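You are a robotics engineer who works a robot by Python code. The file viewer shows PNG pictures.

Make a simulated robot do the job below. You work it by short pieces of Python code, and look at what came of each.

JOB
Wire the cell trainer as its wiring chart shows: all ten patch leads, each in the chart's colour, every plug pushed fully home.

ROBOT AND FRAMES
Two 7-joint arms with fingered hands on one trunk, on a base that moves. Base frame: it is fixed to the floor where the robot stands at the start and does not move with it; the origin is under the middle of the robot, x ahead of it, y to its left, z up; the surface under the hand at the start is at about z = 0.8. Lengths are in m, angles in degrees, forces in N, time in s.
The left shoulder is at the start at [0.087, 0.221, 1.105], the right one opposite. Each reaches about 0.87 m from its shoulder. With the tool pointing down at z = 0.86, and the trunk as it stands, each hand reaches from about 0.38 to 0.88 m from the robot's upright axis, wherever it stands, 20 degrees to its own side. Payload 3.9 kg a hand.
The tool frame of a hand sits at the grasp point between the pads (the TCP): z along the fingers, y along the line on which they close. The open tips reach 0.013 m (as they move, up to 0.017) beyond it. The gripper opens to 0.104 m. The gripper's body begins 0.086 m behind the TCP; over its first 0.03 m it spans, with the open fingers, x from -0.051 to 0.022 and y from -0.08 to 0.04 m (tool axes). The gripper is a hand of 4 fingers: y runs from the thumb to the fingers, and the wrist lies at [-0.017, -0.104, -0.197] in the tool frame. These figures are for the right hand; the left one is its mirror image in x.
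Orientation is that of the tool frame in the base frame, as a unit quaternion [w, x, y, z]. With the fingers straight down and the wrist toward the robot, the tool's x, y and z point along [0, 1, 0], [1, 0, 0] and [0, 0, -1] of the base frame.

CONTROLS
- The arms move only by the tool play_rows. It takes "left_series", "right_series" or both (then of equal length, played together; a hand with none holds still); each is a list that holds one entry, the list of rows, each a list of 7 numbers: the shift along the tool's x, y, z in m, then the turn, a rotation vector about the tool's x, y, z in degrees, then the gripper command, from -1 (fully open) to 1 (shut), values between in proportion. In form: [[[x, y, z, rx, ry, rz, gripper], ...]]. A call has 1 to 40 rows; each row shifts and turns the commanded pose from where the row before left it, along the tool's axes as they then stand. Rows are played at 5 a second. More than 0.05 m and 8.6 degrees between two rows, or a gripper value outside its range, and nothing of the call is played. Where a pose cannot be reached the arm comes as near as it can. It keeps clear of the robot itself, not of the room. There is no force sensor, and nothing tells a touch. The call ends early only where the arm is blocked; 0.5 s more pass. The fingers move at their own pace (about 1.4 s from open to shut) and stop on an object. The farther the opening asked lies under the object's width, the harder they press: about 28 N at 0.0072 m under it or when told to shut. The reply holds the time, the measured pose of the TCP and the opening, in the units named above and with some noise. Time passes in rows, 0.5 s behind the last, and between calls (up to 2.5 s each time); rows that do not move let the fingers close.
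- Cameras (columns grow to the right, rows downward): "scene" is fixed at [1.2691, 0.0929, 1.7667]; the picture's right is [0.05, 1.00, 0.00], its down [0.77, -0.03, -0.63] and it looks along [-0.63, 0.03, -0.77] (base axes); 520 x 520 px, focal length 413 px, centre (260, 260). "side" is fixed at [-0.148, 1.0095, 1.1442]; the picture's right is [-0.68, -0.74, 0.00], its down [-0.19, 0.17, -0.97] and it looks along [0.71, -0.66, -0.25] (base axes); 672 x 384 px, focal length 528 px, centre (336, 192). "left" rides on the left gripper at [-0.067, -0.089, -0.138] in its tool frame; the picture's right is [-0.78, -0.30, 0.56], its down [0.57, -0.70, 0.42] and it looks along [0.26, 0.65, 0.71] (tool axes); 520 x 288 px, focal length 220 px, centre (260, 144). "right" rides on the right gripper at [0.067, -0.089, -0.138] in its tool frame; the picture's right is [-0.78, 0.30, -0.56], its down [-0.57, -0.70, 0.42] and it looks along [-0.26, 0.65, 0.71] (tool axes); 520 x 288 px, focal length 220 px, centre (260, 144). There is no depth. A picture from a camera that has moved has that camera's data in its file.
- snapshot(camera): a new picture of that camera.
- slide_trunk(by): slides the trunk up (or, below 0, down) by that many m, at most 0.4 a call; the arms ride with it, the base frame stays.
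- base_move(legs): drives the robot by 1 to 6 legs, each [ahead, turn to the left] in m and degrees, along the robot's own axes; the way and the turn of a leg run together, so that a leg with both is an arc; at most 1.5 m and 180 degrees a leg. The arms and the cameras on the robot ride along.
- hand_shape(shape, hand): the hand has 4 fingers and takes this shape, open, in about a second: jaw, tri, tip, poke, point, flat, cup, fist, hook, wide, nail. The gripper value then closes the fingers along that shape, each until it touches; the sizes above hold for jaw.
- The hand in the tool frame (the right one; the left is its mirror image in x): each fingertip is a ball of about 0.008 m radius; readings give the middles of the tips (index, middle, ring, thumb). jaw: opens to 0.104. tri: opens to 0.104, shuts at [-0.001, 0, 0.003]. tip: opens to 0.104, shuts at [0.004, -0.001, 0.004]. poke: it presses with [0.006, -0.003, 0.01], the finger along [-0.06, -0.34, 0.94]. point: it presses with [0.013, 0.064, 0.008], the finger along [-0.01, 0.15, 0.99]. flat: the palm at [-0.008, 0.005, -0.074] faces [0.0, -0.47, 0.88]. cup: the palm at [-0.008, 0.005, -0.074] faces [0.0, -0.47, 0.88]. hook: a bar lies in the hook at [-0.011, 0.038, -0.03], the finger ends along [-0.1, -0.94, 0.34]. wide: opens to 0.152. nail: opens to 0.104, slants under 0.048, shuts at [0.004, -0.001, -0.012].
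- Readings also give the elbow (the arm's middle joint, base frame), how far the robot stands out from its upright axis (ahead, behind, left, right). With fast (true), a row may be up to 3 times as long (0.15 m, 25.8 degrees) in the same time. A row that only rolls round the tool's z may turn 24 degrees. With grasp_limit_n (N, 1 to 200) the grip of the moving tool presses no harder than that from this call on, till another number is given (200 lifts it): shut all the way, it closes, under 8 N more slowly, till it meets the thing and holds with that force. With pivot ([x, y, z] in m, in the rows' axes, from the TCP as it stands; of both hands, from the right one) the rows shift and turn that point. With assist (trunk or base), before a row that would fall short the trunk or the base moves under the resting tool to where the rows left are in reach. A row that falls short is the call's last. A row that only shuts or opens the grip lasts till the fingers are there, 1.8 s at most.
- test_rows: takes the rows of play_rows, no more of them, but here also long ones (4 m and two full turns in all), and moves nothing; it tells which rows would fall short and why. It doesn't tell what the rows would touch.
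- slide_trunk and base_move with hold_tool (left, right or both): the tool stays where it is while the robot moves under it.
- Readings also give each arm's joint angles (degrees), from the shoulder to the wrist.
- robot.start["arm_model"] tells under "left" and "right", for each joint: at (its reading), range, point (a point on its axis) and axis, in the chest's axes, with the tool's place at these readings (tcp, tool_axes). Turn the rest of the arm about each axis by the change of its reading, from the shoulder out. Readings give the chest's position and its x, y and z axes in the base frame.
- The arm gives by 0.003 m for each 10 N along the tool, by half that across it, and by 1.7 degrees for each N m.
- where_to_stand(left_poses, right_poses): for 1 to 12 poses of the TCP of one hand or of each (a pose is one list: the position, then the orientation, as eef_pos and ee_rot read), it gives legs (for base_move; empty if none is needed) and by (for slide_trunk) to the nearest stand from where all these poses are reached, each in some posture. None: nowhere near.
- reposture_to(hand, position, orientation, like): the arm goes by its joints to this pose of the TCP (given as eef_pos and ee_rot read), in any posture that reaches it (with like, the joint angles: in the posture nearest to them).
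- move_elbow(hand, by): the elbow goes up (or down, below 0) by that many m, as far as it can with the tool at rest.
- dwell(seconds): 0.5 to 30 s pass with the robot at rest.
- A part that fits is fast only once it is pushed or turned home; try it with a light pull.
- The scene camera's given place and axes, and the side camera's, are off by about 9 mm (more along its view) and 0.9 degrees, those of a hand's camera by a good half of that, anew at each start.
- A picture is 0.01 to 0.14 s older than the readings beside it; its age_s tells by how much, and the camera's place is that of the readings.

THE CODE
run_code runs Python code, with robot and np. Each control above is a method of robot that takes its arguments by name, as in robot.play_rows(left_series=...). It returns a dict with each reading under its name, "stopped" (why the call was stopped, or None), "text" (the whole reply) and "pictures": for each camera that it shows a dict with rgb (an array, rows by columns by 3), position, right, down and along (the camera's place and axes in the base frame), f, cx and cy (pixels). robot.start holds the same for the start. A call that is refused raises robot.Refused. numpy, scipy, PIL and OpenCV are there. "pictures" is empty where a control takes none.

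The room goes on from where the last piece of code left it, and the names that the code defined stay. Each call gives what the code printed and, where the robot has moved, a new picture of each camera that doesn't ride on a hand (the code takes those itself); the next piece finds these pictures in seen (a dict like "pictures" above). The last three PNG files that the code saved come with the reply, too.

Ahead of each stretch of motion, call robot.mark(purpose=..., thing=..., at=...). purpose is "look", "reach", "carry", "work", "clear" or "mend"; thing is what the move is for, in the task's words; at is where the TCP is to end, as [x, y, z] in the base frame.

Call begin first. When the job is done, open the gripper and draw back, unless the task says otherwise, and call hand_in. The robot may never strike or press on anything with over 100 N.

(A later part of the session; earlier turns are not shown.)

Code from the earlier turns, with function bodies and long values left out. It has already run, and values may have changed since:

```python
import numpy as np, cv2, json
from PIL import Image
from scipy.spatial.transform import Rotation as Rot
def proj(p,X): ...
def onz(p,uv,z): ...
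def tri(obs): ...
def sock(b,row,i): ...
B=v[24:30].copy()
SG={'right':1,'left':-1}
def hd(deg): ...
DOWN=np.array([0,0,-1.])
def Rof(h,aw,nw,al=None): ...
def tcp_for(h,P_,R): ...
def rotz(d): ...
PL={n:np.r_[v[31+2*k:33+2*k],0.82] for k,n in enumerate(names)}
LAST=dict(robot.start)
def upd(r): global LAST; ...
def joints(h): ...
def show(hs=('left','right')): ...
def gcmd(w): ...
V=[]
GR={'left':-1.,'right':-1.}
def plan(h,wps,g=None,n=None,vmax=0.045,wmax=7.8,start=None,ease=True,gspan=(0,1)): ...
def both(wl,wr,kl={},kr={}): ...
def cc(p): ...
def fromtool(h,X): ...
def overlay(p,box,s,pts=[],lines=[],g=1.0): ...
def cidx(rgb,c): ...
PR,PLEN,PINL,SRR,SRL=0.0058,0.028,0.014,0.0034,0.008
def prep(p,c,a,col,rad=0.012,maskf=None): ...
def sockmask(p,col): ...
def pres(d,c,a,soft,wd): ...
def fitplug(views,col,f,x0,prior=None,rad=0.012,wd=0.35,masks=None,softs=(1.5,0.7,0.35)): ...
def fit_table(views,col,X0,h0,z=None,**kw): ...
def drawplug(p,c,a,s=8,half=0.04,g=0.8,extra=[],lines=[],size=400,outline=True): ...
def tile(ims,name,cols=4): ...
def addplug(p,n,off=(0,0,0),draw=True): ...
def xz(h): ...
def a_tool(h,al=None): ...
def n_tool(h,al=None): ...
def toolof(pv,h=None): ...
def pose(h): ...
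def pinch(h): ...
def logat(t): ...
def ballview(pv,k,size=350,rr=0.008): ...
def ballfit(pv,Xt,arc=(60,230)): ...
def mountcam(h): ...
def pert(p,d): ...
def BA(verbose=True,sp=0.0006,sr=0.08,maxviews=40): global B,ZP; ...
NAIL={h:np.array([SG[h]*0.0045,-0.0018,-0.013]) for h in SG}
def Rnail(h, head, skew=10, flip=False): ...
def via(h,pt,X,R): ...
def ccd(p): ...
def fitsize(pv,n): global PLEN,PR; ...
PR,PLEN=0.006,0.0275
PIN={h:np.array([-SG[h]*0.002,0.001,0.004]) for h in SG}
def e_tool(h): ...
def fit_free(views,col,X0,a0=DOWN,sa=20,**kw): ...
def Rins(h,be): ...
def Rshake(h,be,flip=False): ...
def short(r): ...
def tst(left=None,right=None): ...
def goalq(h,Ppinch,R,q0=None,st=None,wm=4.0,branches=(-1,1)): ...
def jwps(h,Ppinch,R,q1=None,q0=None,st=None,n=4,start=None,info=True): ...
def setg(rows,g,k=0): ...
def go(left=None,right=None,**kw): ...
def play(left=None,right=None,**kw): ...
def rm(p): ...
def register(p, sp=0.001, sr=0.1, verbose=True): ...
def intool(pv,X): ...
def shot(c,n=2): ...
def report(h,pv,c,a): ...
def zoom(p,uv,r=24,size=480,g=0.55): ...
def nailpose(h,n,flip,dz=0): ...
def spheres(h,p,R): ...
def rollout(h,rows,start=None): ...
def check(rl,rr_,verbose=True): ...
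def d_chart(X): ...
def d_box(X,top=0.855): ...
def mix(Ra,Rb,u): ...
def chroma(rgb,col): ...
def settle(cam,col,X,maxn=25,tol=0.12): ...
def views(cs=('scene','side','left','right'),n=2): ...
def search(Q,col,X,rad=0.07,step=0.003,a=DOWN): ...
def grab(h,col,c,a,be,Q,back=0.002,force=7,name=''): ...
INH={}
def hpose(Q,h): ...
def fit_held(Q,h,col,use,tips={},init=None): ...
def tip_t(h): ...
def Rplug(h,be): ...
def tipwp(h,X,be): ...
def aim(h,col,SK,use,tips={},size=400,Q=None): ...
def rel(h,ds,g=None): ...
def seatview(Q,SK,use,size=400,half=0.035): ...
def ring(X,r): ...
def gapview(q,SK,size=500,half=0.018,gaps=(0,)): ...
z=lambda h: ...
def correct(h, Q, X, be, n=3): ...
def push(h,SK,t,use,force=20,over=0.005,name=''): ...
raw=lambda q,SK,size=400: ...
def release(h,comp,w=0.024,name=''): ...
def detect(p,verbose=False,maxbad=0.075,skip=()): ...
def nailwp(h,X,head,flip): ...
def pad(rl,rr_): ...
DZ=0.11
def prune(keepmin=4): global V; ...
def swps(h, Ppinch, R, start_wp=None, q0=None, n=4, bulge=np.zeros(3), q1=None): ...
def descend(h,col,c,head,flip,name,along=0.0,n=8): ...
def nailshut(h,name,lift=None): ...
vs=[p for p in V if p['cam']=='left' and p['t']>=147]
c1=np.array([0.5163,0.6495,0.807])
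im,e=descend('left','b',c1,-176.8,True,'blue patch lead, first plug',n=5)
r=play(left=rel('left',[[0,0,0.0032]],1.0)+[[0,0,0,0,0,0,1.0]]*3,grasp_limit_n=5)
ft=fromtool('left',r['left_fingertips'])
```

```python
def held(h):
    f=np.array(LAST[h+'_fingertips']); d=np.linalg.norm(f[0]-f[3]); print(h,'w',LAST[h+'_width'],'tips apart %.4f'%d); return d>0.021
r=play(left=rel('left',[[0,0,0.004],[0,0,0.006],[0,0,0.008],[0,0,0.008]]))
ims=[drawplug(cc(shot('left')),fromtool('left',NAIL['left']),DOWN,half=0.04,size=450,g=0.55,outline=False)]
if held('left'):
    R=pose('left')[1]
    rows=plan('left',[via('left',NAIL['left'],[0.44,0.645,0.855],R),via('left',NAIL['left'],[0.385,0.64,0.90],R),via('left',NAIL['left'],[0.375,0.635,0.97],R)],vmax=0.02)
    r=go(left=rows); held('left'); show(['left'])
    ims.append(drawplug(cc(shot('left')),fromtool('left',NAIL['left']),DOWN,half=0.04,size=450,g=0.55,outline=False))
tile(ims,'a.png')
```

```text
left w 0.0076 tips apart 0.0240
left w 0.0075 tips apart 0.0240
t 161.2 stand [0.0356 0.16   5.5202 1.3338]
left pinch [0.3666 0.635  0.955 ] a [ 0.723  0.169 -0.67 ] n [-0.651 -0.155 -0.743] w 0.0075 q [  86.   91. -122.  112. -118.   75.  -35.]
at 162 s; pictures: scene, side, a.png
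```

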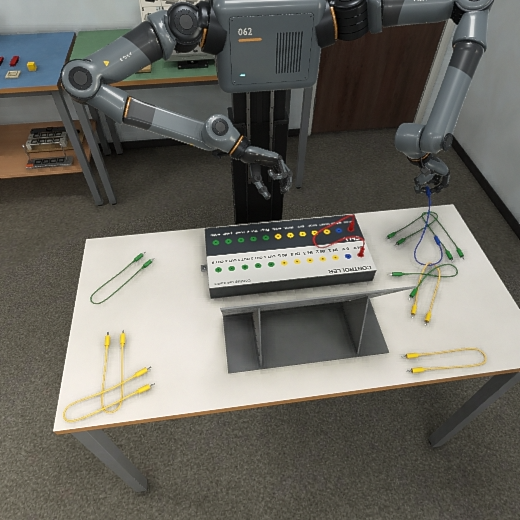

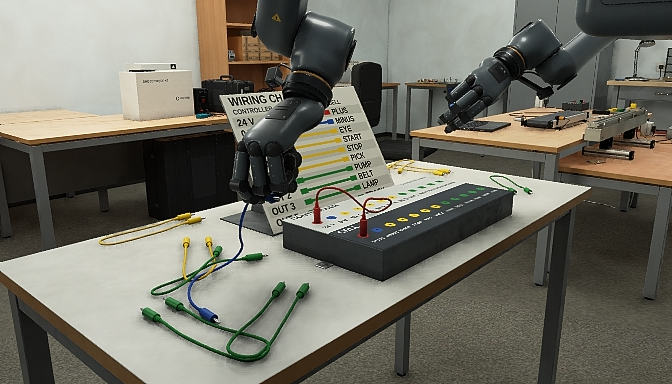

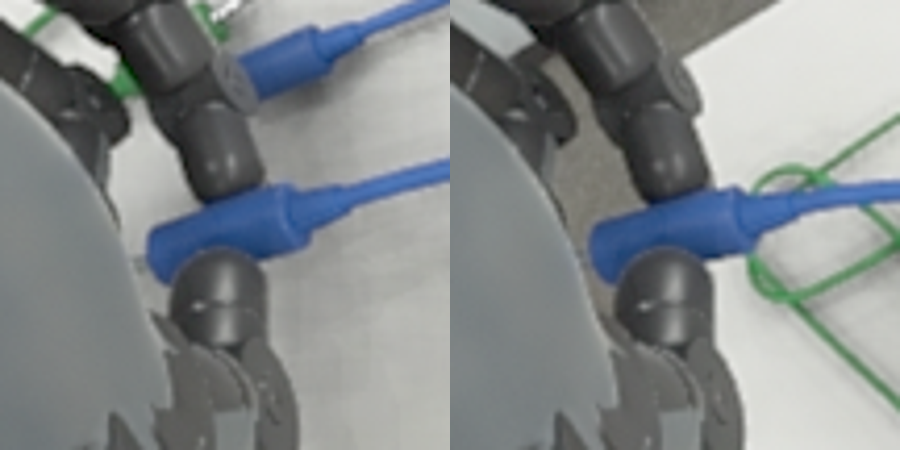

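```python
Q=views(('scene','side','left'),n=3)
Image.fromarray(overlay(Q['side'],(130,195,300,345),7,g=0.8)).save('a.png')
Image.fromarray(overlay(Q['left'],(230,0,520,288),3.5,g=0.8)).save('b.png')
```

```text
at 162 s; pictures: a.png, b.png
```

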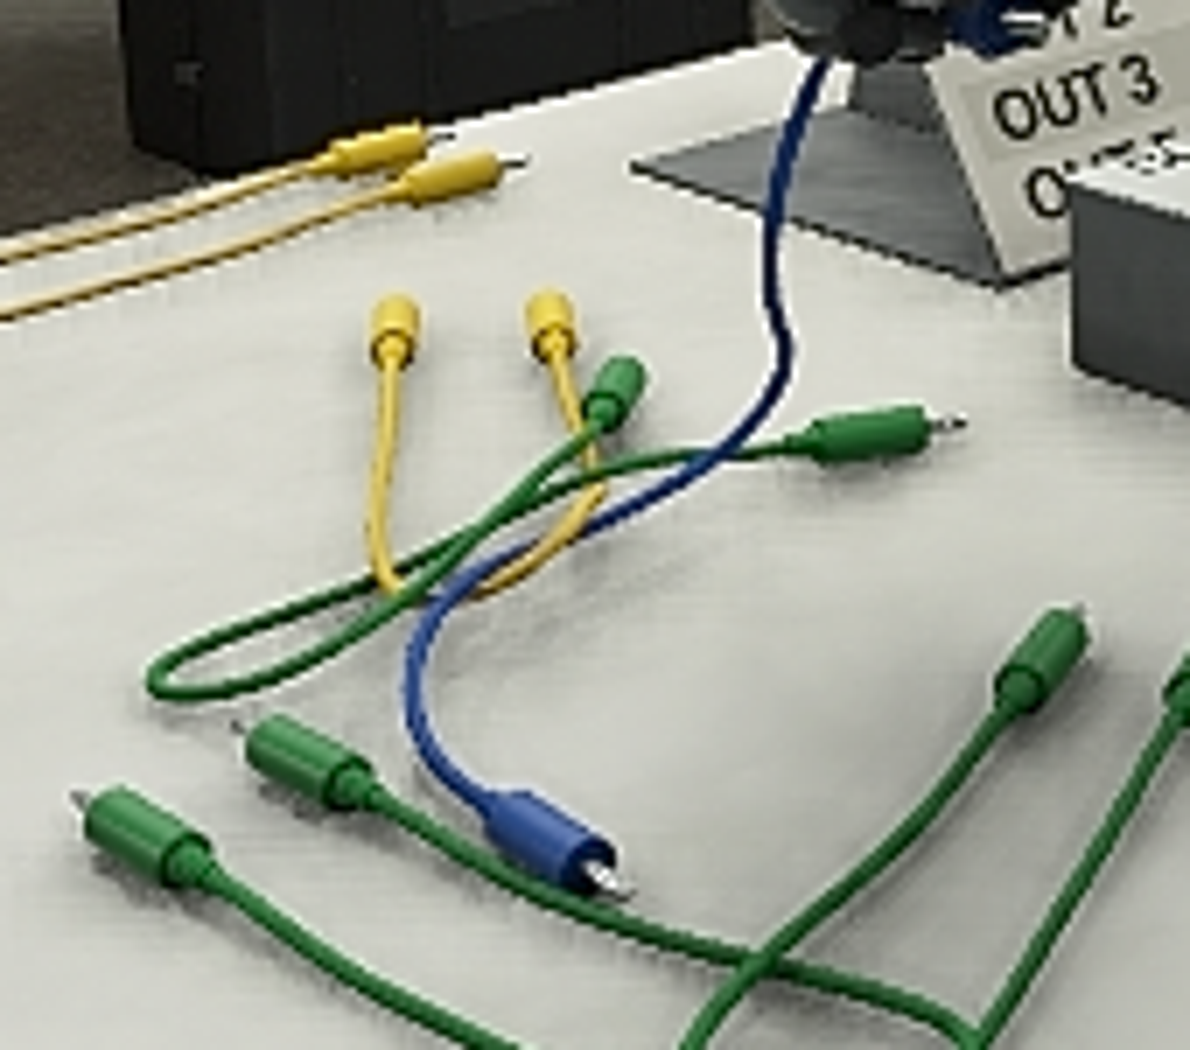

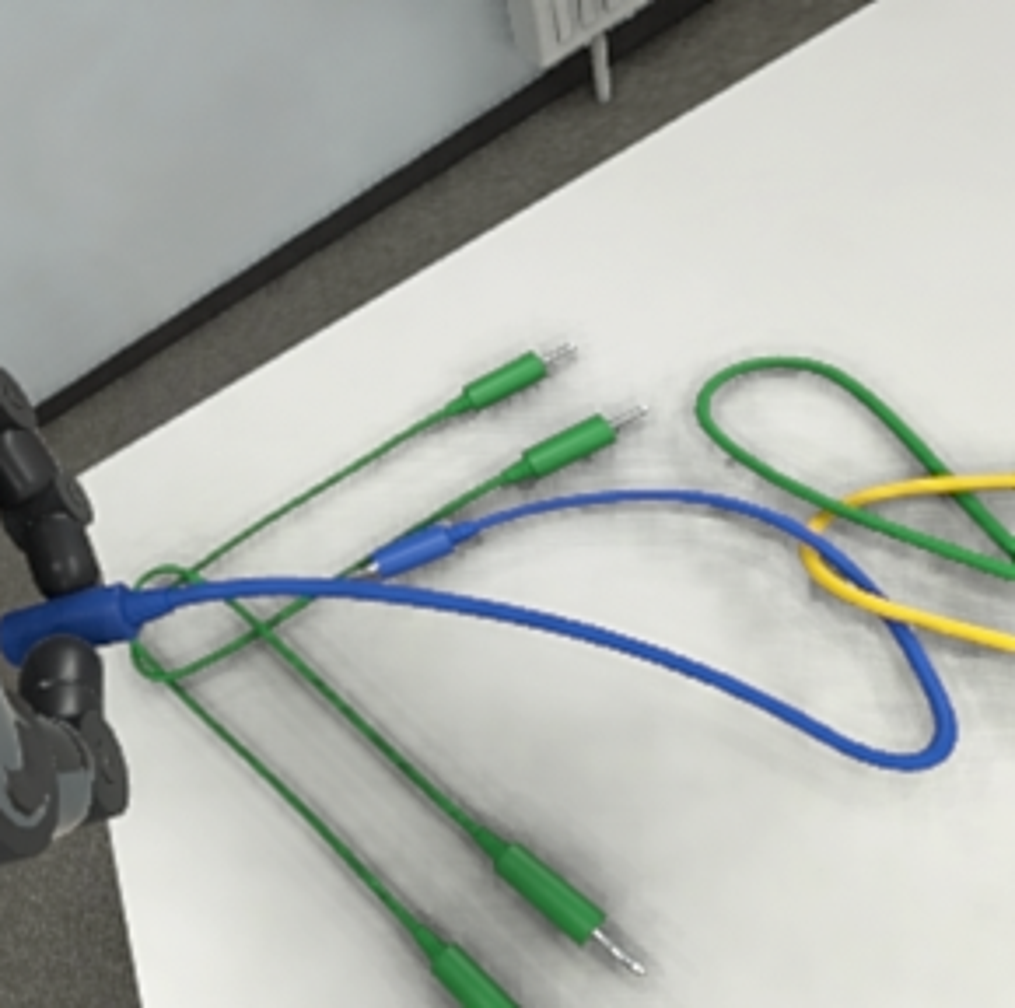

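```python
print(onz(Q['left'],(230+830/3.5,560/3.5),0.81))
R=pose('left')[1]
rows=plan('left',[via('left',NAIL['left'],[0.47,0.65,1.06],R),via('left',NAIL['left'],[0.515,0.655,1.13],R)],vmax=0.02)
robot.mark(purpose='carry',thing='blue patch lead, out of the yellow loop',at=[0.515,0.655,1.23])
r=go(left=rows); held('left')
pd_=shot('side',1)
r=upd(robot.slide_trunk(by=DZ)); held('left'); show()
Image.fromarray(np.hstack([overlay(cc(x),(110,100,300,345),3.3,g=0.8) for x in (pd_,shot('side',1))])).save('a.png')
```

```text
[0.5309 0.6511 0.81  ]
left w 0.0075 tips apart 0.0249
left w 0.007 tips apart 0.0252
t 167.3 stand [0.0346 0.1609 5.5145 1.4469]
left pinch [0.5099 0.658  1.2216] a [ 0.724  0.166 -0.67 ] n [-0.652 -0.155 -0.742] w 0.007 q [  99.   85. -112.   91. -103.   89.  -59.]
right pinch [0.4198 0.1795 1.1309] a [ 0.002 -0.002 -1.   ] n [0.905 0.425 0.   ] w 0.033 q [ 37.  74. -86. 139. -11. -19.  -1.]
at 169 s; pictures: scene, side, a.png
```

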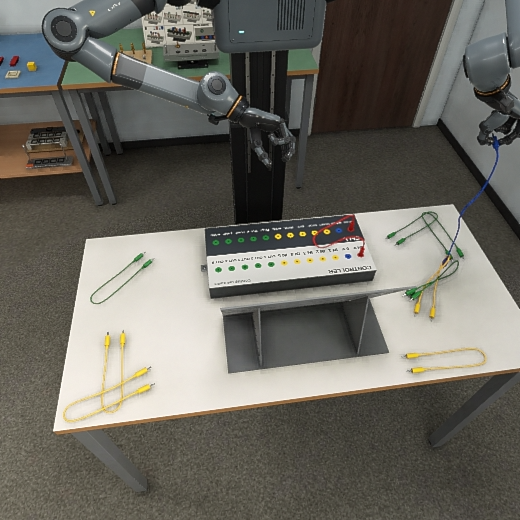

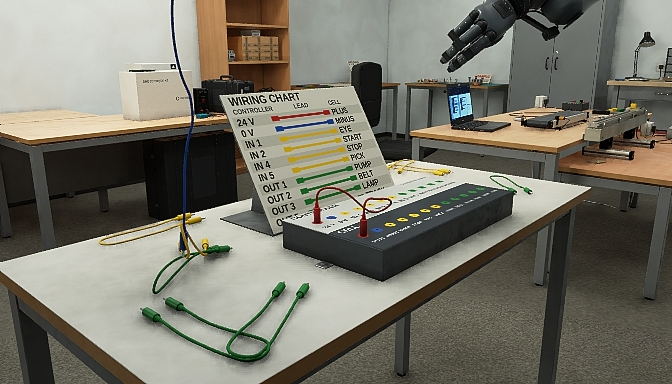

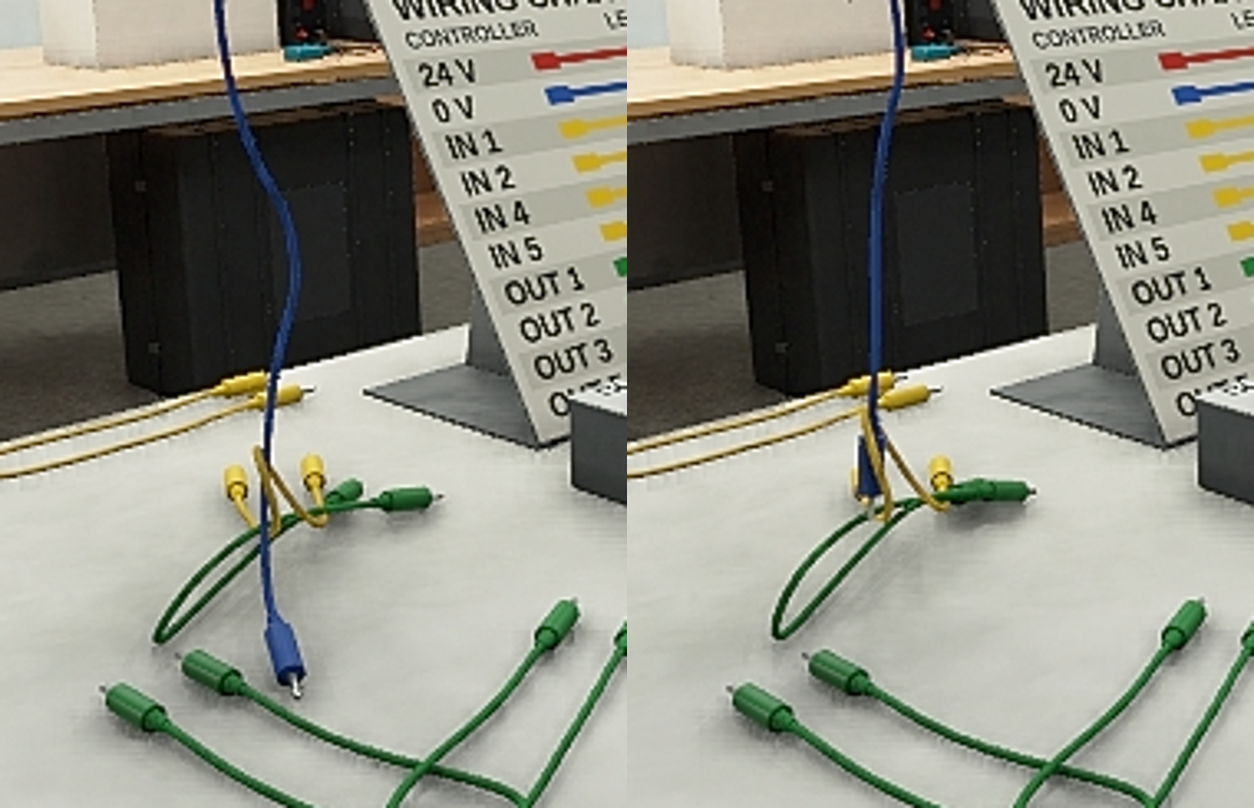

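```python
Q=views(('scene','side','left','right'),n=2)
X=tri([(Q['side'],(183.5,241)),(Q['scene'],(445.5,263))]); print(X)
tile([drawplug(Q[k],X,DOWN,half=0.1,size=520,g=0.8,outline=False) for k in ('side','scene','left')],'a.png')
```

```text
[0.5625 0.6619 0.8653]
at 170 s; pictures: a.png
```

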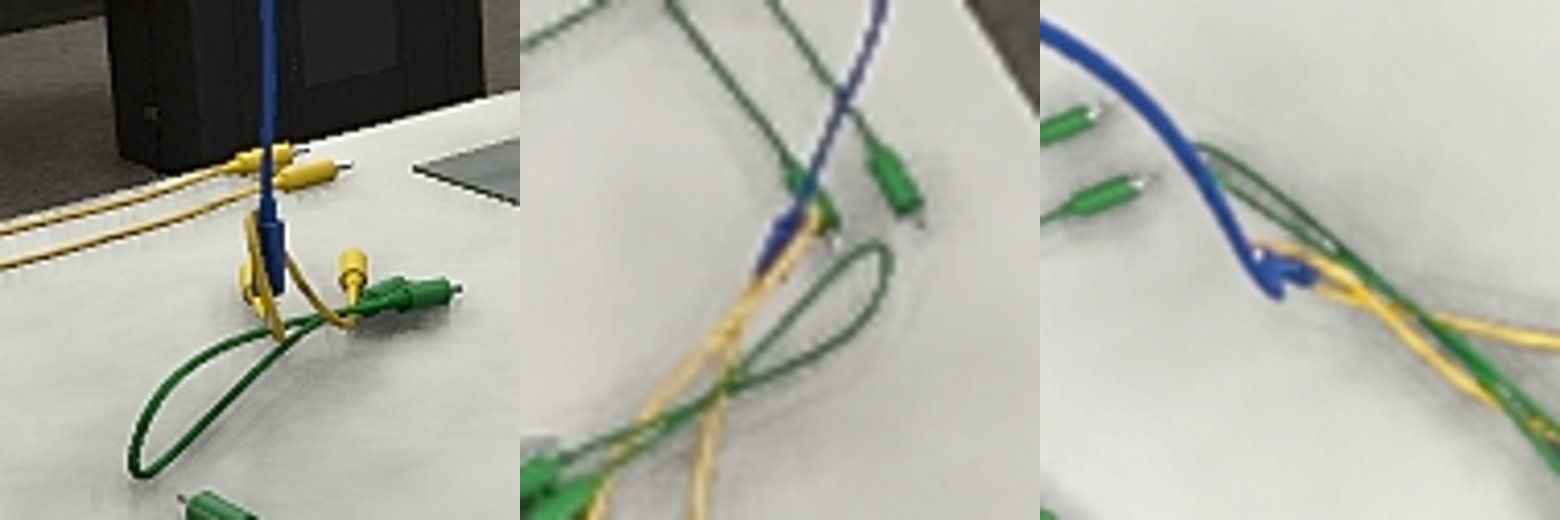

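```python
R=pose('left')[1]
def bestm(h,Pp,R,st=None,q0=None):
    g=goalq(h,Pp,R,st=st,q0=q0); return (None,-1) if g is None else (g[1].round().astype(int).tolist(),round(min(g[2],g[1][3]-15)))
def Rhand(h,psi,pitch=0,roll=0):
    # tool down with y toward heading psi; pitch tips the fingers toward +y (about x); roll>0 lowers the index side
    R=np.stack([hd(psi+90),hd(psi),DOWN],1); return R@Rot.from_euler('x',-pitch,degrees=True).as_matrix()@Rot.from_euler('y',-SG[h]*roll,degrees=True).as_matrix()
print((Rhand('left',0,30)[:,2]).round(2),(Rhand('left',-90,0,48)-Rins('left',0)).round(2).max())
for psi,pit,rol in [(0,0,0),(0,30,0),(-30,30,0),(30,30,0),(-45,0,30),(-60,20,30),(-90,0,48),(-110,0,48),(-45,30,45),(0,60,0)]:
    Rr1=Rhand('left',psi,pit,rol); print(psi,pit,rol,bestm('left',*via('left',NAIL['left'],[0.52,0.28,1.45],Rr1)),bestm('left',*via('left',NAIL['left'],[0.52,0.33,1.0],Rr1)))
rows=plan('left',[via('left',NAIL['left'],[0.515,0.60,1.31],rotz(-20)@R)],vmax=0.02)
r=go(left=rows); held('left')
```

```text
[ 0.5   0.   -0.87] 0.0
0 0 0 ([122, 76, -92, 111, -86, 71, -123], 33) ([79, 51, -112, 103, -152, 45, -77], 12)
0 30 0 ([124, 82, -92, 134, -121, 66, -94], 10) ([47, 54, -108, 101, -39, -65, 132], 39)
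-30 30 0 ([118, 97, -100, 128, -97, 25, -144], 16) ([69, 57, -120, 111, 131, 46, -43], 27)
30 30 0 ([139, 58, -104, 122, -110, 91, -69], 22) ([87, 15, -132, 95, -149, 89, -24], 15)
-45 0 30 ([122, 78, -92, 117, -90, 59, -170], 2) ([60, 57, -112, 108, -13, -45, 71], 35)
-60 20 30 ([39, 28, 4, 125, -127, 92, 154], 18) ([58, 61, -112, 94, -76, -31, 126], 35)
-90 0 48 ([109, 93, -92, 122, -63, 31, 115], 22) ([66, 60, -116, 93, -95, -22, 113], 31)
-110 0 48 ([112, 92, -104, 119, -26, 35, 65], 25) ([46, 65, -96, 100, 20, 16, -29], 44)
-45 30 45 ([126, 85, -96, 141, -139, 58, -123], 3) ([45, 52, -108, 94, -59, -65, 103], 39)
0 60 0 ([169, 30, -140, 143, -148, 76, -16], 1) ([42, 42, -104, 98, 119, 90, -51], 25)
left w 0.0072 tips apart 0.0252
at 172 s; pictures: scene, side
```

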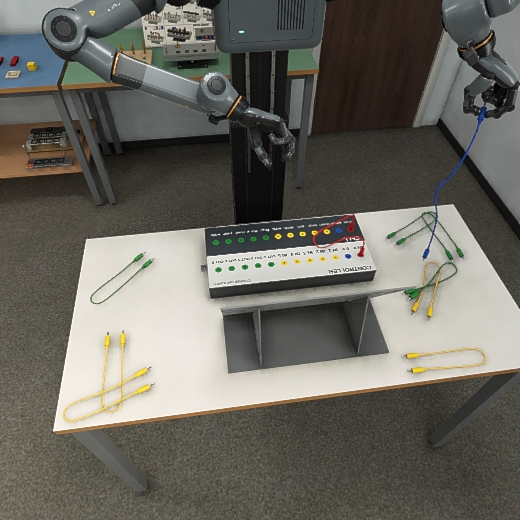

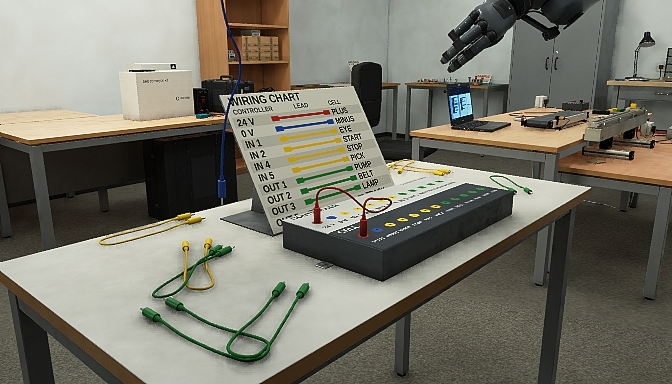

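```python
print(joints('left'))
qh=np.array([110,90,-100,120,-50,50,100.]); ql_=np.array([50,60,-100,100,20,-20,20.])
for psi,pit,rol in [(-70,0,0),(-90,0,0),(-110,0,0),(-110,0,25),(-90,0,25),(-130,0,0),(-100,-20,20),(-100,20,20)]:
    Rr1=Rhand('left',psi,pit,rol); print(psi,pit,rol,bestm('left',*via('left',NAIL['left'],[0.55,0.25,1.45],Rr1),q0=qh),bestm('left',*via('left',NAIL['left'],[0.56,0.31,1.0],Rr1),q0=ql_))
for X in [(0.5,0.22,1.28),(0.52,0.2,1.28),(0.5,0.25,1.1),(0.52,0.22,1.1)]:
    print(X,[bestm('right',np.array(X),Rins('right',be))[1] for be in (15,30,45)])
```

```text
[ 107.5   92.  -106.8  104.6 -106.    91.6  -72. ]
-70 0 0 ([114, 69, -100, 92, -38, 58, 138], 34) ([56, 52, -84, 93, 94, -30, -36], 51)
-90 0 0 ([112, 63, -100, 84, -29, 69, 115], 46) ([72, 44, -116, 67, -16, 38, 71], 31)
-110 0 0 ([111, 56, -100, 74, -25, 82, 97], 33) ([72, 36, -116, 55, -20, 56, 59], 31)
-110 0 25 ([112, 71, -100, 95, -28, 57, 85], 47) ([67, 51, -112, 79, -10, 29, 30], 35)
-90 0 25 ([116, 75, -100, 102, -42, 47, 112], 42) ([66, 55, -112, 94, 14, 5, 19], 35)
-130 0 0 ([122, 46, -120, 67, -10, 92, 71], 23) ([73, 28, -120, 42, -21, 70, 45], 27)
-100 -20 20 ([118, 63, -96, 91, -51, 67, 111], 48) ([64, 50, -96, 100, 67, -34, -43], 44)
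-100 20 20 ([105, 77, -100, 100, -11, 49, 83], 44) ([60, 50, -108, 72, 10, 42, 23], 39)
(0.5, 0.22, 1.28) [15, 21, 25]
(0.52, 0.2, 1.28) [17, 23, 28]
(0.5, 0.25, 1.1) [24, 26, 36]
(0.52, 0.22, 1.1) [24, 26, 39]
at 172 s; pictures: none, as the robot has not moved
```

```python
def carry_high(h,Xn,R,qh,name,bulge=(0,0,0.03),vmax=0.03):
    goal=via(h,NAIL[h],Xn,R); q1=goalq(h,*goal,q0=np.array(qh,float))[1]
    rows=plan(h,swps(h,*goal,q1=q1,bulge=bulge,n=5),vmax=vmax); check(rows if h=='left' else None,rows if h=='right' else None)
    robot.mark(purpose='carry',thing=name,at=tcp_for(h,*goal).tolist()); r=go(**{h:rows}); held(h); show([h])
def find_hanging(col,X,cam='side',cs=('scene','side','left','right'),rad=0.07):
    settle(cam,col,X); Q=views(cs,n=1); X0,s=search(list(Q.values()),col,X,rad=rad); c,a=fit_free(list(Q.values()),col,X0,wd=0.2,masks=[sockmask(q,col) for q in Q.values()]); print('score',round(s,2),c,a)
    return Q,c,a,[drawplug(x,c,a,half=0.04,g=0.6,size=250) for x in Q.values()]
carry_high('left',[0.56,0.225,1.46],Rhand('left',-100,0,20),[114,70,-100,95,-35,55,100],'blue patch lead, over the trainer')
Q,c,a,ims=find_hanging('b',np.array([0.52,0.23,1.09])); tile(ims,'a.png')
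```

```text
left goal q [ 115.   66. -100.   91.  -31.   56.  101.]
rows 27 hand-hand min 0.239 env min 0.256 tcp dist 0.355..0.460 end 0.355
left w 0.0058 tips apart 0.0235
t 179.3 stand [0.035  0.1602 5.5145 1.4462]
left pinch [0.5682 0.219  1.4489] a [-0.462  0.08  -0.883] n [ 0.868 -0.162 -0.469] w 0.0058 q [113.  66. -97.  91. -33.  57. 102.]
settled after 13
score 3.07 [0.5331 0.2452 1.0732] [ 0.0061 -0.0262 -0.9996]
at 184 s; pictures: scene, side, a.png
```

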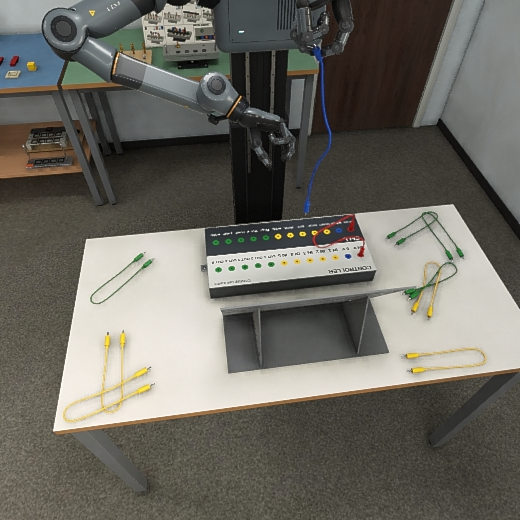

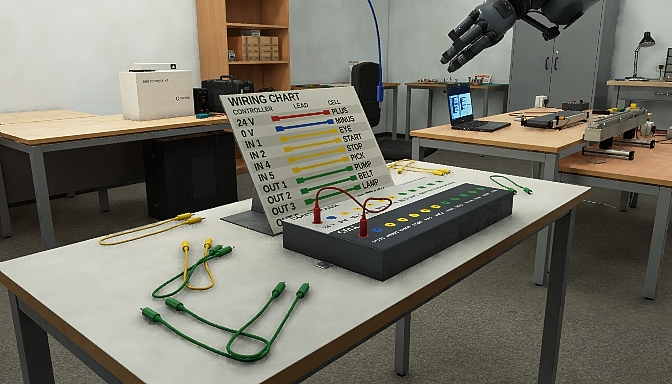

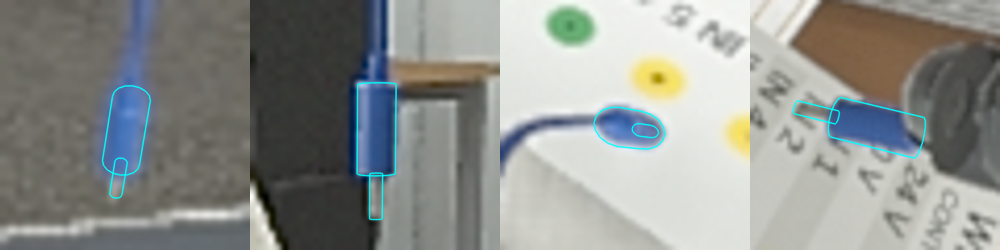

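```python
def grab(h,col,c,a,be,Q,back=0.002,force=7,name='',cs=('scene','side','left','right')):
    R=Rof(h,a,hd(be)); tg=c-a*back; nn=R@n_tool(h); st_=hpose(Q,h)
    robot.mark(purpose='reach',thing=name,at=tcp_for(h,tg,R).tolist())
    rows=plan(h,[(tg-nn*0.035,R),(tg,R)],vmax=0.03,wmax=7,start=st_); setg(rows,gcmd(0.036))
    if GR[h]<0:
        while len(rows)<6: rows.append([0,0,0,0,0,0,gcmd(0.036)])
    r=go(**{h:rows})
    Q=views(cs,n=1); c2,a2=fit_free(list(Q.values()),col,c,a,wd=0.1,masks=[sockmask(q,col) for q in Q.values()]); tp,R=hpose(Q,h); e=R.T@(c2-a2*back-tp)-PIN[h]
    print('w',r[h+'_width'],'err tool',(e*1000).round(1),'n %.1f'%(e@n_tool(h)*1000),'a',a2.round(3))
    ims=[drawplug(x,c2,a2,half=0.04,g=0.6,size=250) for x in Q.values()]
    if np.abs(e).max()>0.007 or a2@a<0.97: print('NOT CLOSED'); tile(ims,'a.png'); return Q,False
    robot.mark(purpose='carry',thing=name,at=tp.tolist())
    pre=[[float(x) for x in np.r_[e,0,0,0,GR[h]]]] if np.abs(e).max()>0.0018 else []
    r=play(**{h:pre+[[0,0,0,0,0,0,1.0]]*4},grasp_limit_n=force); f=np.array(r[h+'_fingertips']); print(r[h+'_width'],f[[0,1,3]].tolist())
    Q=views(cs,n=1); c3,a3=fit_held(Q,h,col,[k for k in cs if k!=OTHER[h]])
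    ims+=[drawplug(x,c3,a3,half=0.04,g=0.6,size=250) for x in Q.values()]; tile(ims,'a.png',len(cs))
    return Q,((f[0,1]+f[1,1])/2-f[3,1])>0.0185
OTHER={'left':'right','right':'left'}
Q,ok=grab('right','b',c,a,35,Q,name='blue patch lead, hanging plug'); print(ok)
RB=Rins('right',38); RA=Rhand('left',-75,0,0); Ra0=pose('left')[1]; Rb0=pose('right')[1]
wr=[(np.array([0.51,0.19,1.16]),mix(Rb0,RB,.5)),(np.array([0.50,0.19,1.285]),RB)]
wl=[via('left',NAIL['left'],[0.60,0.33,1.33],mix(Ra0,RA,.3)),via('left',NAIL['left'],[0.61,0.34,1.15],mix(Ra0,RA,.8)),via('left',NAIL['left'],[0.575,0.255,1.015],RA)]
rl,rr_=both(wl,wr,kl=dict(vmax=0.04),kr=dict(vmax=0.035)); check(rl,rr_); print(tst(rl,rr_))
```

```text
w 0.0354 err tool [ 2.7 -1.6 -0.5] n -2.1 a [ 0.005 -0.043 -0.999]
0.0031 [[0.0073, 0.0119, 0.0039], [-0.0111, 0.0113, 0.0047], [-0.0005, -0.0105, 0.003]]
right c [-0.1  2.6  7.1] alpha 52.8 ay 3.7 grip above base 17.1 tip [16.7  4.4 29.1] a_w [ 0.12   0.131 -0.984]
True
rows 15 hand-hand min 0.110 env min 0.127 tcp dist 0.188..0.360 end 0.304
ok
at 189 s; pictures: scene, side, a.png
```

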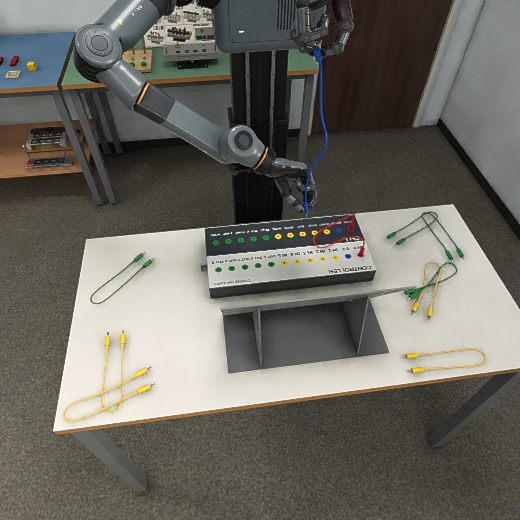

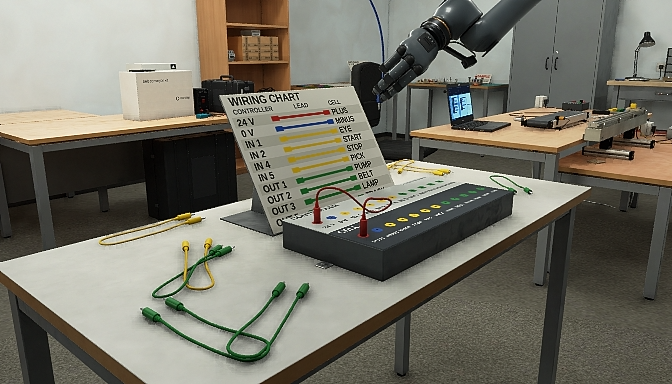

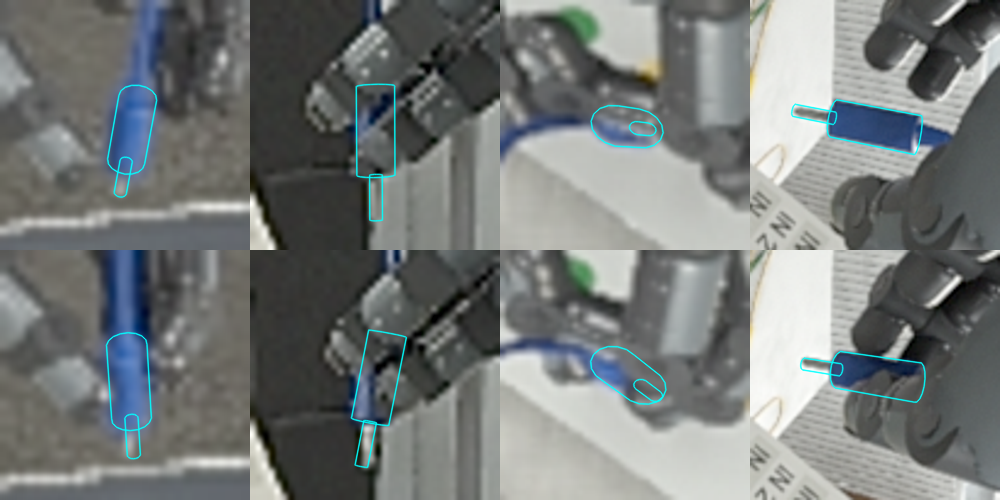

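```python
robot.mark(purpose='carry',thing='blue patch lead, for the regrip of its first plug',at=tcp_for('left',*wl[-1]).tolist())
r=play(rl,rr_); held('left'); print(r['right_fingertips'])
ps=shot('side',1)
RG=Rins('left',-20); Rc=pose('left')[1]
robot.mark(purpose='reach',thing='blue patch lead, first plug (regrip upright)',at=[0.52,0.22,0.99])
g=gcmd(0.04)
rows=[[0,0,0,0,0,0,g]]+setg(plan('left',[(np.array([0.56,0.32,1.04]),mix(Rc,RG,.35)),(np.array([0.445,0.27,1.035]),RG)]),g)
r=go(left=rows); r=upd(robot.hand_shape(shape='tri',hand='left')); GR['left']=-1.; show()
Q,c,a,ims=find_hanging('b',np.array([0.525,0.215,0.99])); tile(ims,'a.png')
```

```text
left w 0.0044 tips apart 0.0232
[[0.0075, 0.0118, 0.0027], [-0.0111, 0.0113, 0.0043], [-0.0301, -0.0053, -0.0636], [-0.0005, -0.0105, 0.003]]
t 196.9 stand [0.0349 0.1601 5.5145 1.4463]
left pinch [0.4459 0.2685 1.0354] a [ 0. -0. -1.] n [ 0.938 -0.346  0.   ] w 0.0929 q [ 21.  68. -72. 112. -44.  10.  22.]
right pinch [0.5004 0.1892 1.285 ] a [-0.003 -0.001 -1.   ] n [ 0.789  0.615 -0.003] w 0.0046 q [ 107.   82. -124.  133.    5.   12.   16.]
settled after 4
score 3.32 [0.5159 0.2237 0.9822] [ 0.0991  0.1732 -0.9799]
at 202 s; pictures: scene, side, a.png
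```

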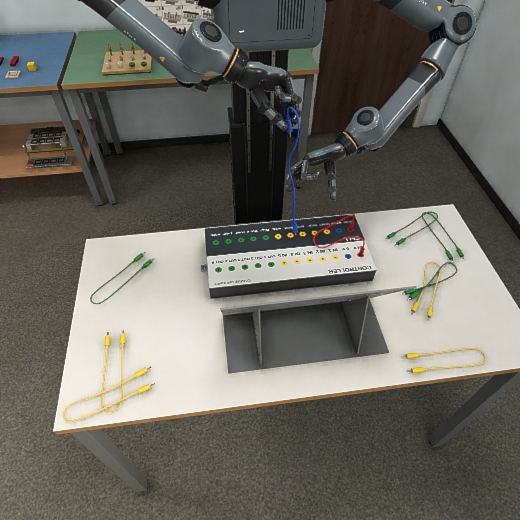

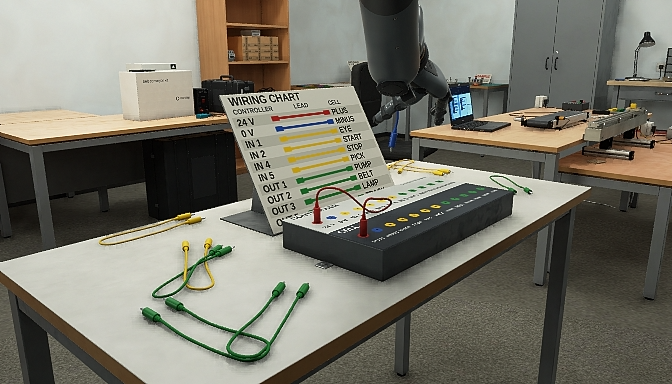

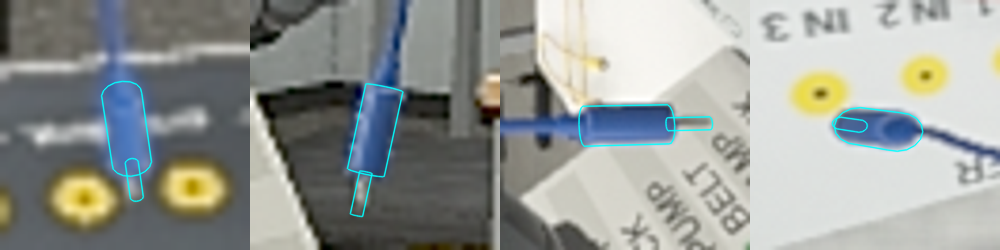

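```python
Q,ok=grab('left','b',c,a,-20,Q,name='blue patch lead, first plug (regrip upright)'); print(ok)
# red loop in 3D
for u1,u2 in [((313,239),(391,203)),((351,215),(367,199)),((362,236),(331,190))]:
    pass
Image.fromarray(np.hstack([overlay(Q['scene'],(290,195,390,275),7,g=0.8),overlay(Q['side'],(300,170,400,250),7,g=0.8)])).save('b.png')
```

```text
w 0.0372 err tool [-1.5  0.4 -1.5] n -2.1 a [ 0.091  0.171 -0.981]
0.0015 [[-0.007, 0.0049, 0.0053], [0.0113, 0.0073, 0.0043], [0.0014, -0.0148, 0.0032]]
left c [ 1.5 -3.5  6.3] alpha 55.6 ay -3.7 grip above base 15.7 tip [-14.1  -5.3  29.2] a_w [ 0.34   0.143 -0.93 ]
True
at 207 s; pictures: scene, side, a.png, b.png
```

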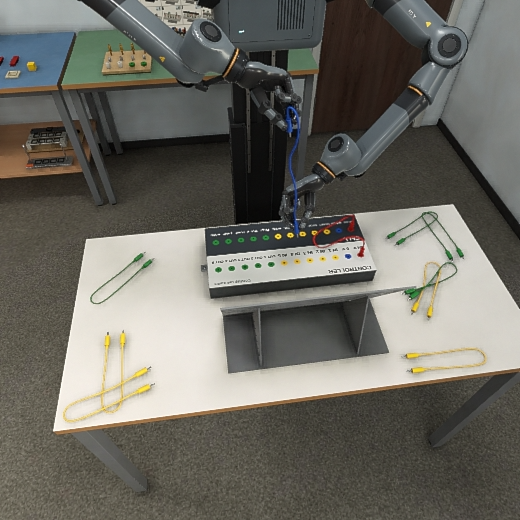

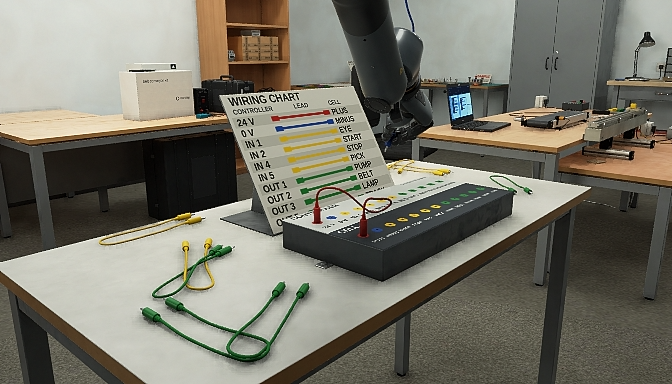

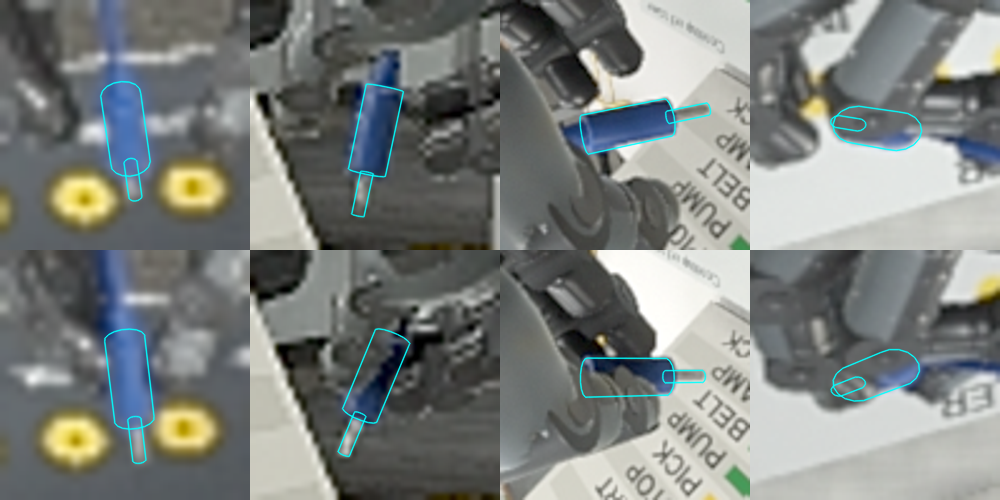

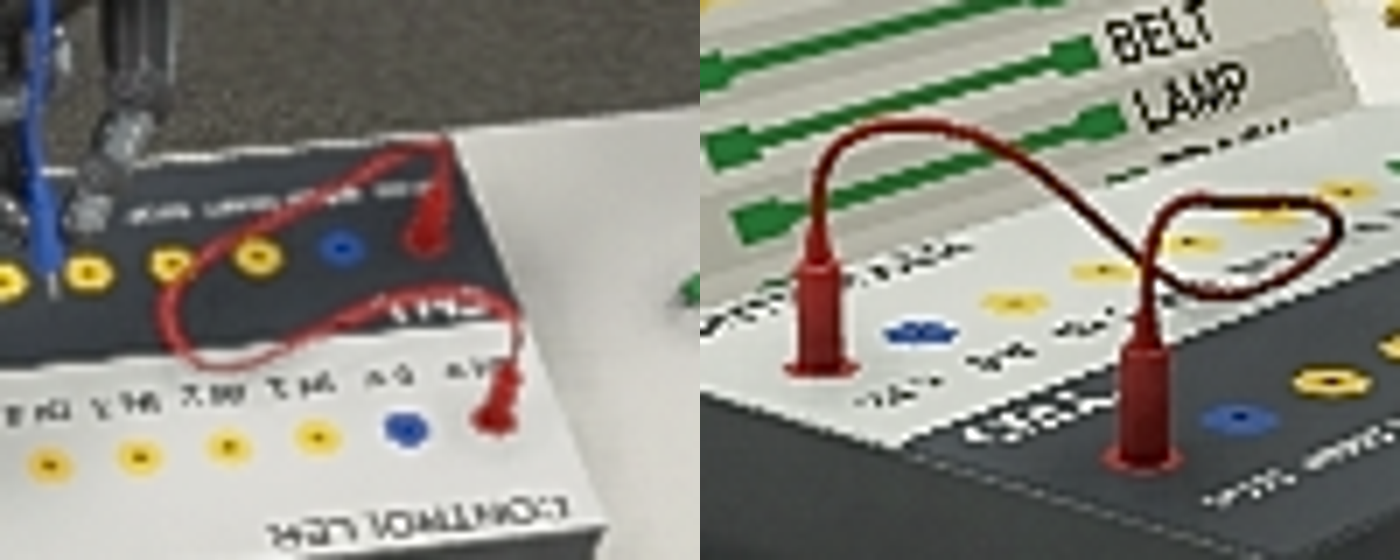

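```python
SK=sock(B,1,1); BEL=10
wl=[tipwp('left',[0.41,0.30,0.95],-5),tipwp('left',SK+[-0.035,-0.012,0.035],BEL),tipwp('left',SK+[-0.018,-0.003,0.010],BEL),tipwp('left',SK+[0,0,0.006],BEL)]
wr=[(np.array([0.48,0.20,1.15]),Rins('right',36)),(np.array([0.475,0.235,1.04]),Rins('right',35))]
rl,rr_=both(wl,wr,kl=dict(vmax=0.025),kr=dict(vmax=0.035)); check(rl,rr_)
robot.mark(purpose='carry',thing='blue patch lead, plug for MINUS',at=tcp_for('left',*wl[-1]).tolist())
r=go(rl,rr_); show(); print(r['left_fingertips'])
def aim(h,col,SK,use,tips={},size=400,Q=None,n=1):
    Q=Q or views(use,n=n); c,a=fit_held(Q,h,col,use,tips,init=INH[h]); t=c+a*(PLEN/2+PINL); print('tip - socket',((t-SK)*1000).round(1),'socks',[len(Q[k]['src']['socks']) for k in use if k in SG])
    ims=[]; aim.box={}
    for k in use:
        ims.append(drawplug(Q[k],c,a,half=0.04,g=0.6,size=size,extra=[SK],lines=[ring(SK,0.01)])); aim.box[k]=(drawplug.box,drawplug.s,size*(len(ims)-1))
    tile(ims,'a.png'); return Q,c,a,t
Q,c,a,t=aim('left','b',SK,['left','right','side','scene'])
```

```text
rows 13 hand-hand min 0.070 env min 0.018 tcp dist 0.216..0.290 end 0.216
t 209.6 stand [0.0346 0.1602 5.5145 1.4463]
left pinch [0.4097 0.3765 0.8919] a [-0.225 -0.106 -0.969] n [ 0.956  0.17  -0.241] w 0.0015 q [ -9.  54. -50.  95. -42.   7.  23.]
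right pinch [0.4756 0.236  1.0401] a [ 0.007  0.003 -1.   ] n [0.817 0.577 0.008] w 0.0046 q [ 44.  55. -92. 111.  -5.  -4.  -7.]
[[-0.0067, 0.0053, 0.0045], [0.0113, 0.0073, 0.0043], [0.0301, -0.0053, -0.0636], [0.0014, -0.0148, 0.0032]]
left c [ 0.5 -3.2  6.6] alpha 56.8 ay -5.2 grip above base 16.8 tip [-14.6  -5.7  29.7] a_w [ 0.008  0.03  -1.   ]
tip - socket [-5.1  2.5  5.4] socks [11, 10]
at 210 s; pictures: scene, side, a.png
```

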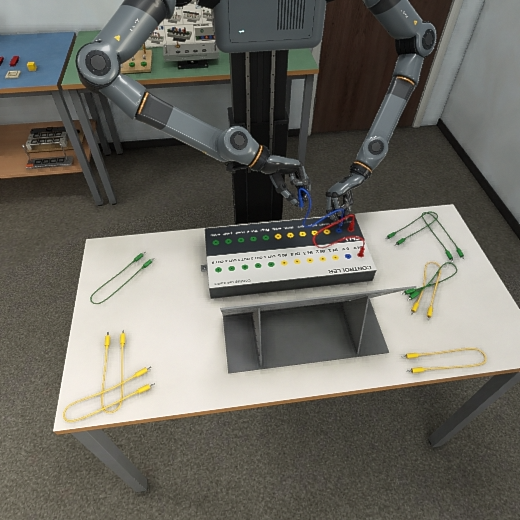

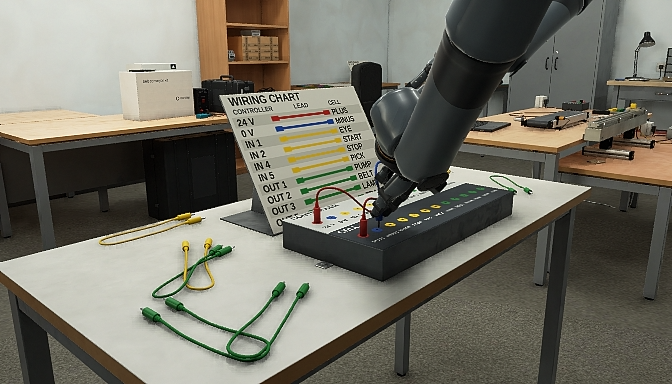

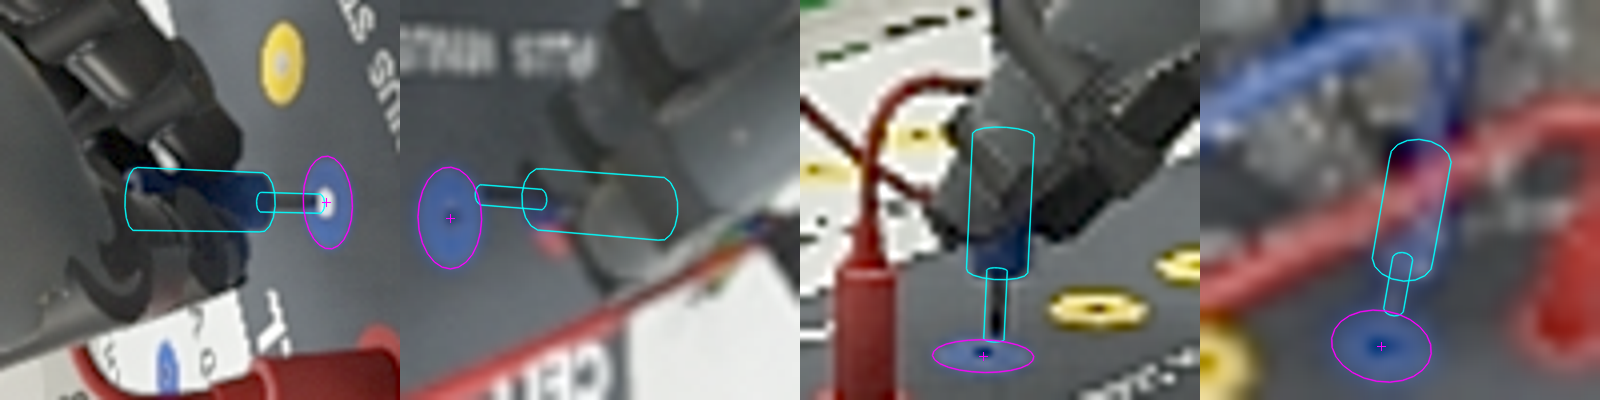

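```python
print([(k,(Q[k]['src']['d'][:3]*1000).round(1)) for k in SG]); print('by readings',(fromtool('left',tip_t('left'))-SK)*1000)
Q2=views(('right','side','scene'),n=4)
tile([zoom(Q2['right'],proj(Q2['right'],SK+[0,0,0.012]),16,480,0.45),zoom(Q2['side'],proj(Q2['side'],SK+[0,0,0.012]),14,480,0.45),zoom(Q2['scene'],proj(Q2['scene'],SK+[0,0,0.012]),10,480,0.5)],'a.png')
for k in Q2: print(k,proj(Q2[k],t),proj(Q2[k],SK))
```

```text
[('right', array([-0.8,  1. , -0.3])), ('left', array([-2.3,  0.3, -0.3]))]
by readings [-2.7966  1.8656  5.8232]
zoom right (172, 80, 204, 112) 15.0
zoom side (363, 209, 391, 237) 17.142857142857142
zoom scene (329, 217, 349, 237) 24.0
right [185.6267  92.3504] [181.5987  95.3941]
side [378.3058 227.9872] [377.0627 229.9432]
scene [339.5988 228.074 ] [338.7962 230.4907]
at 210 s; pictures: a.png
```

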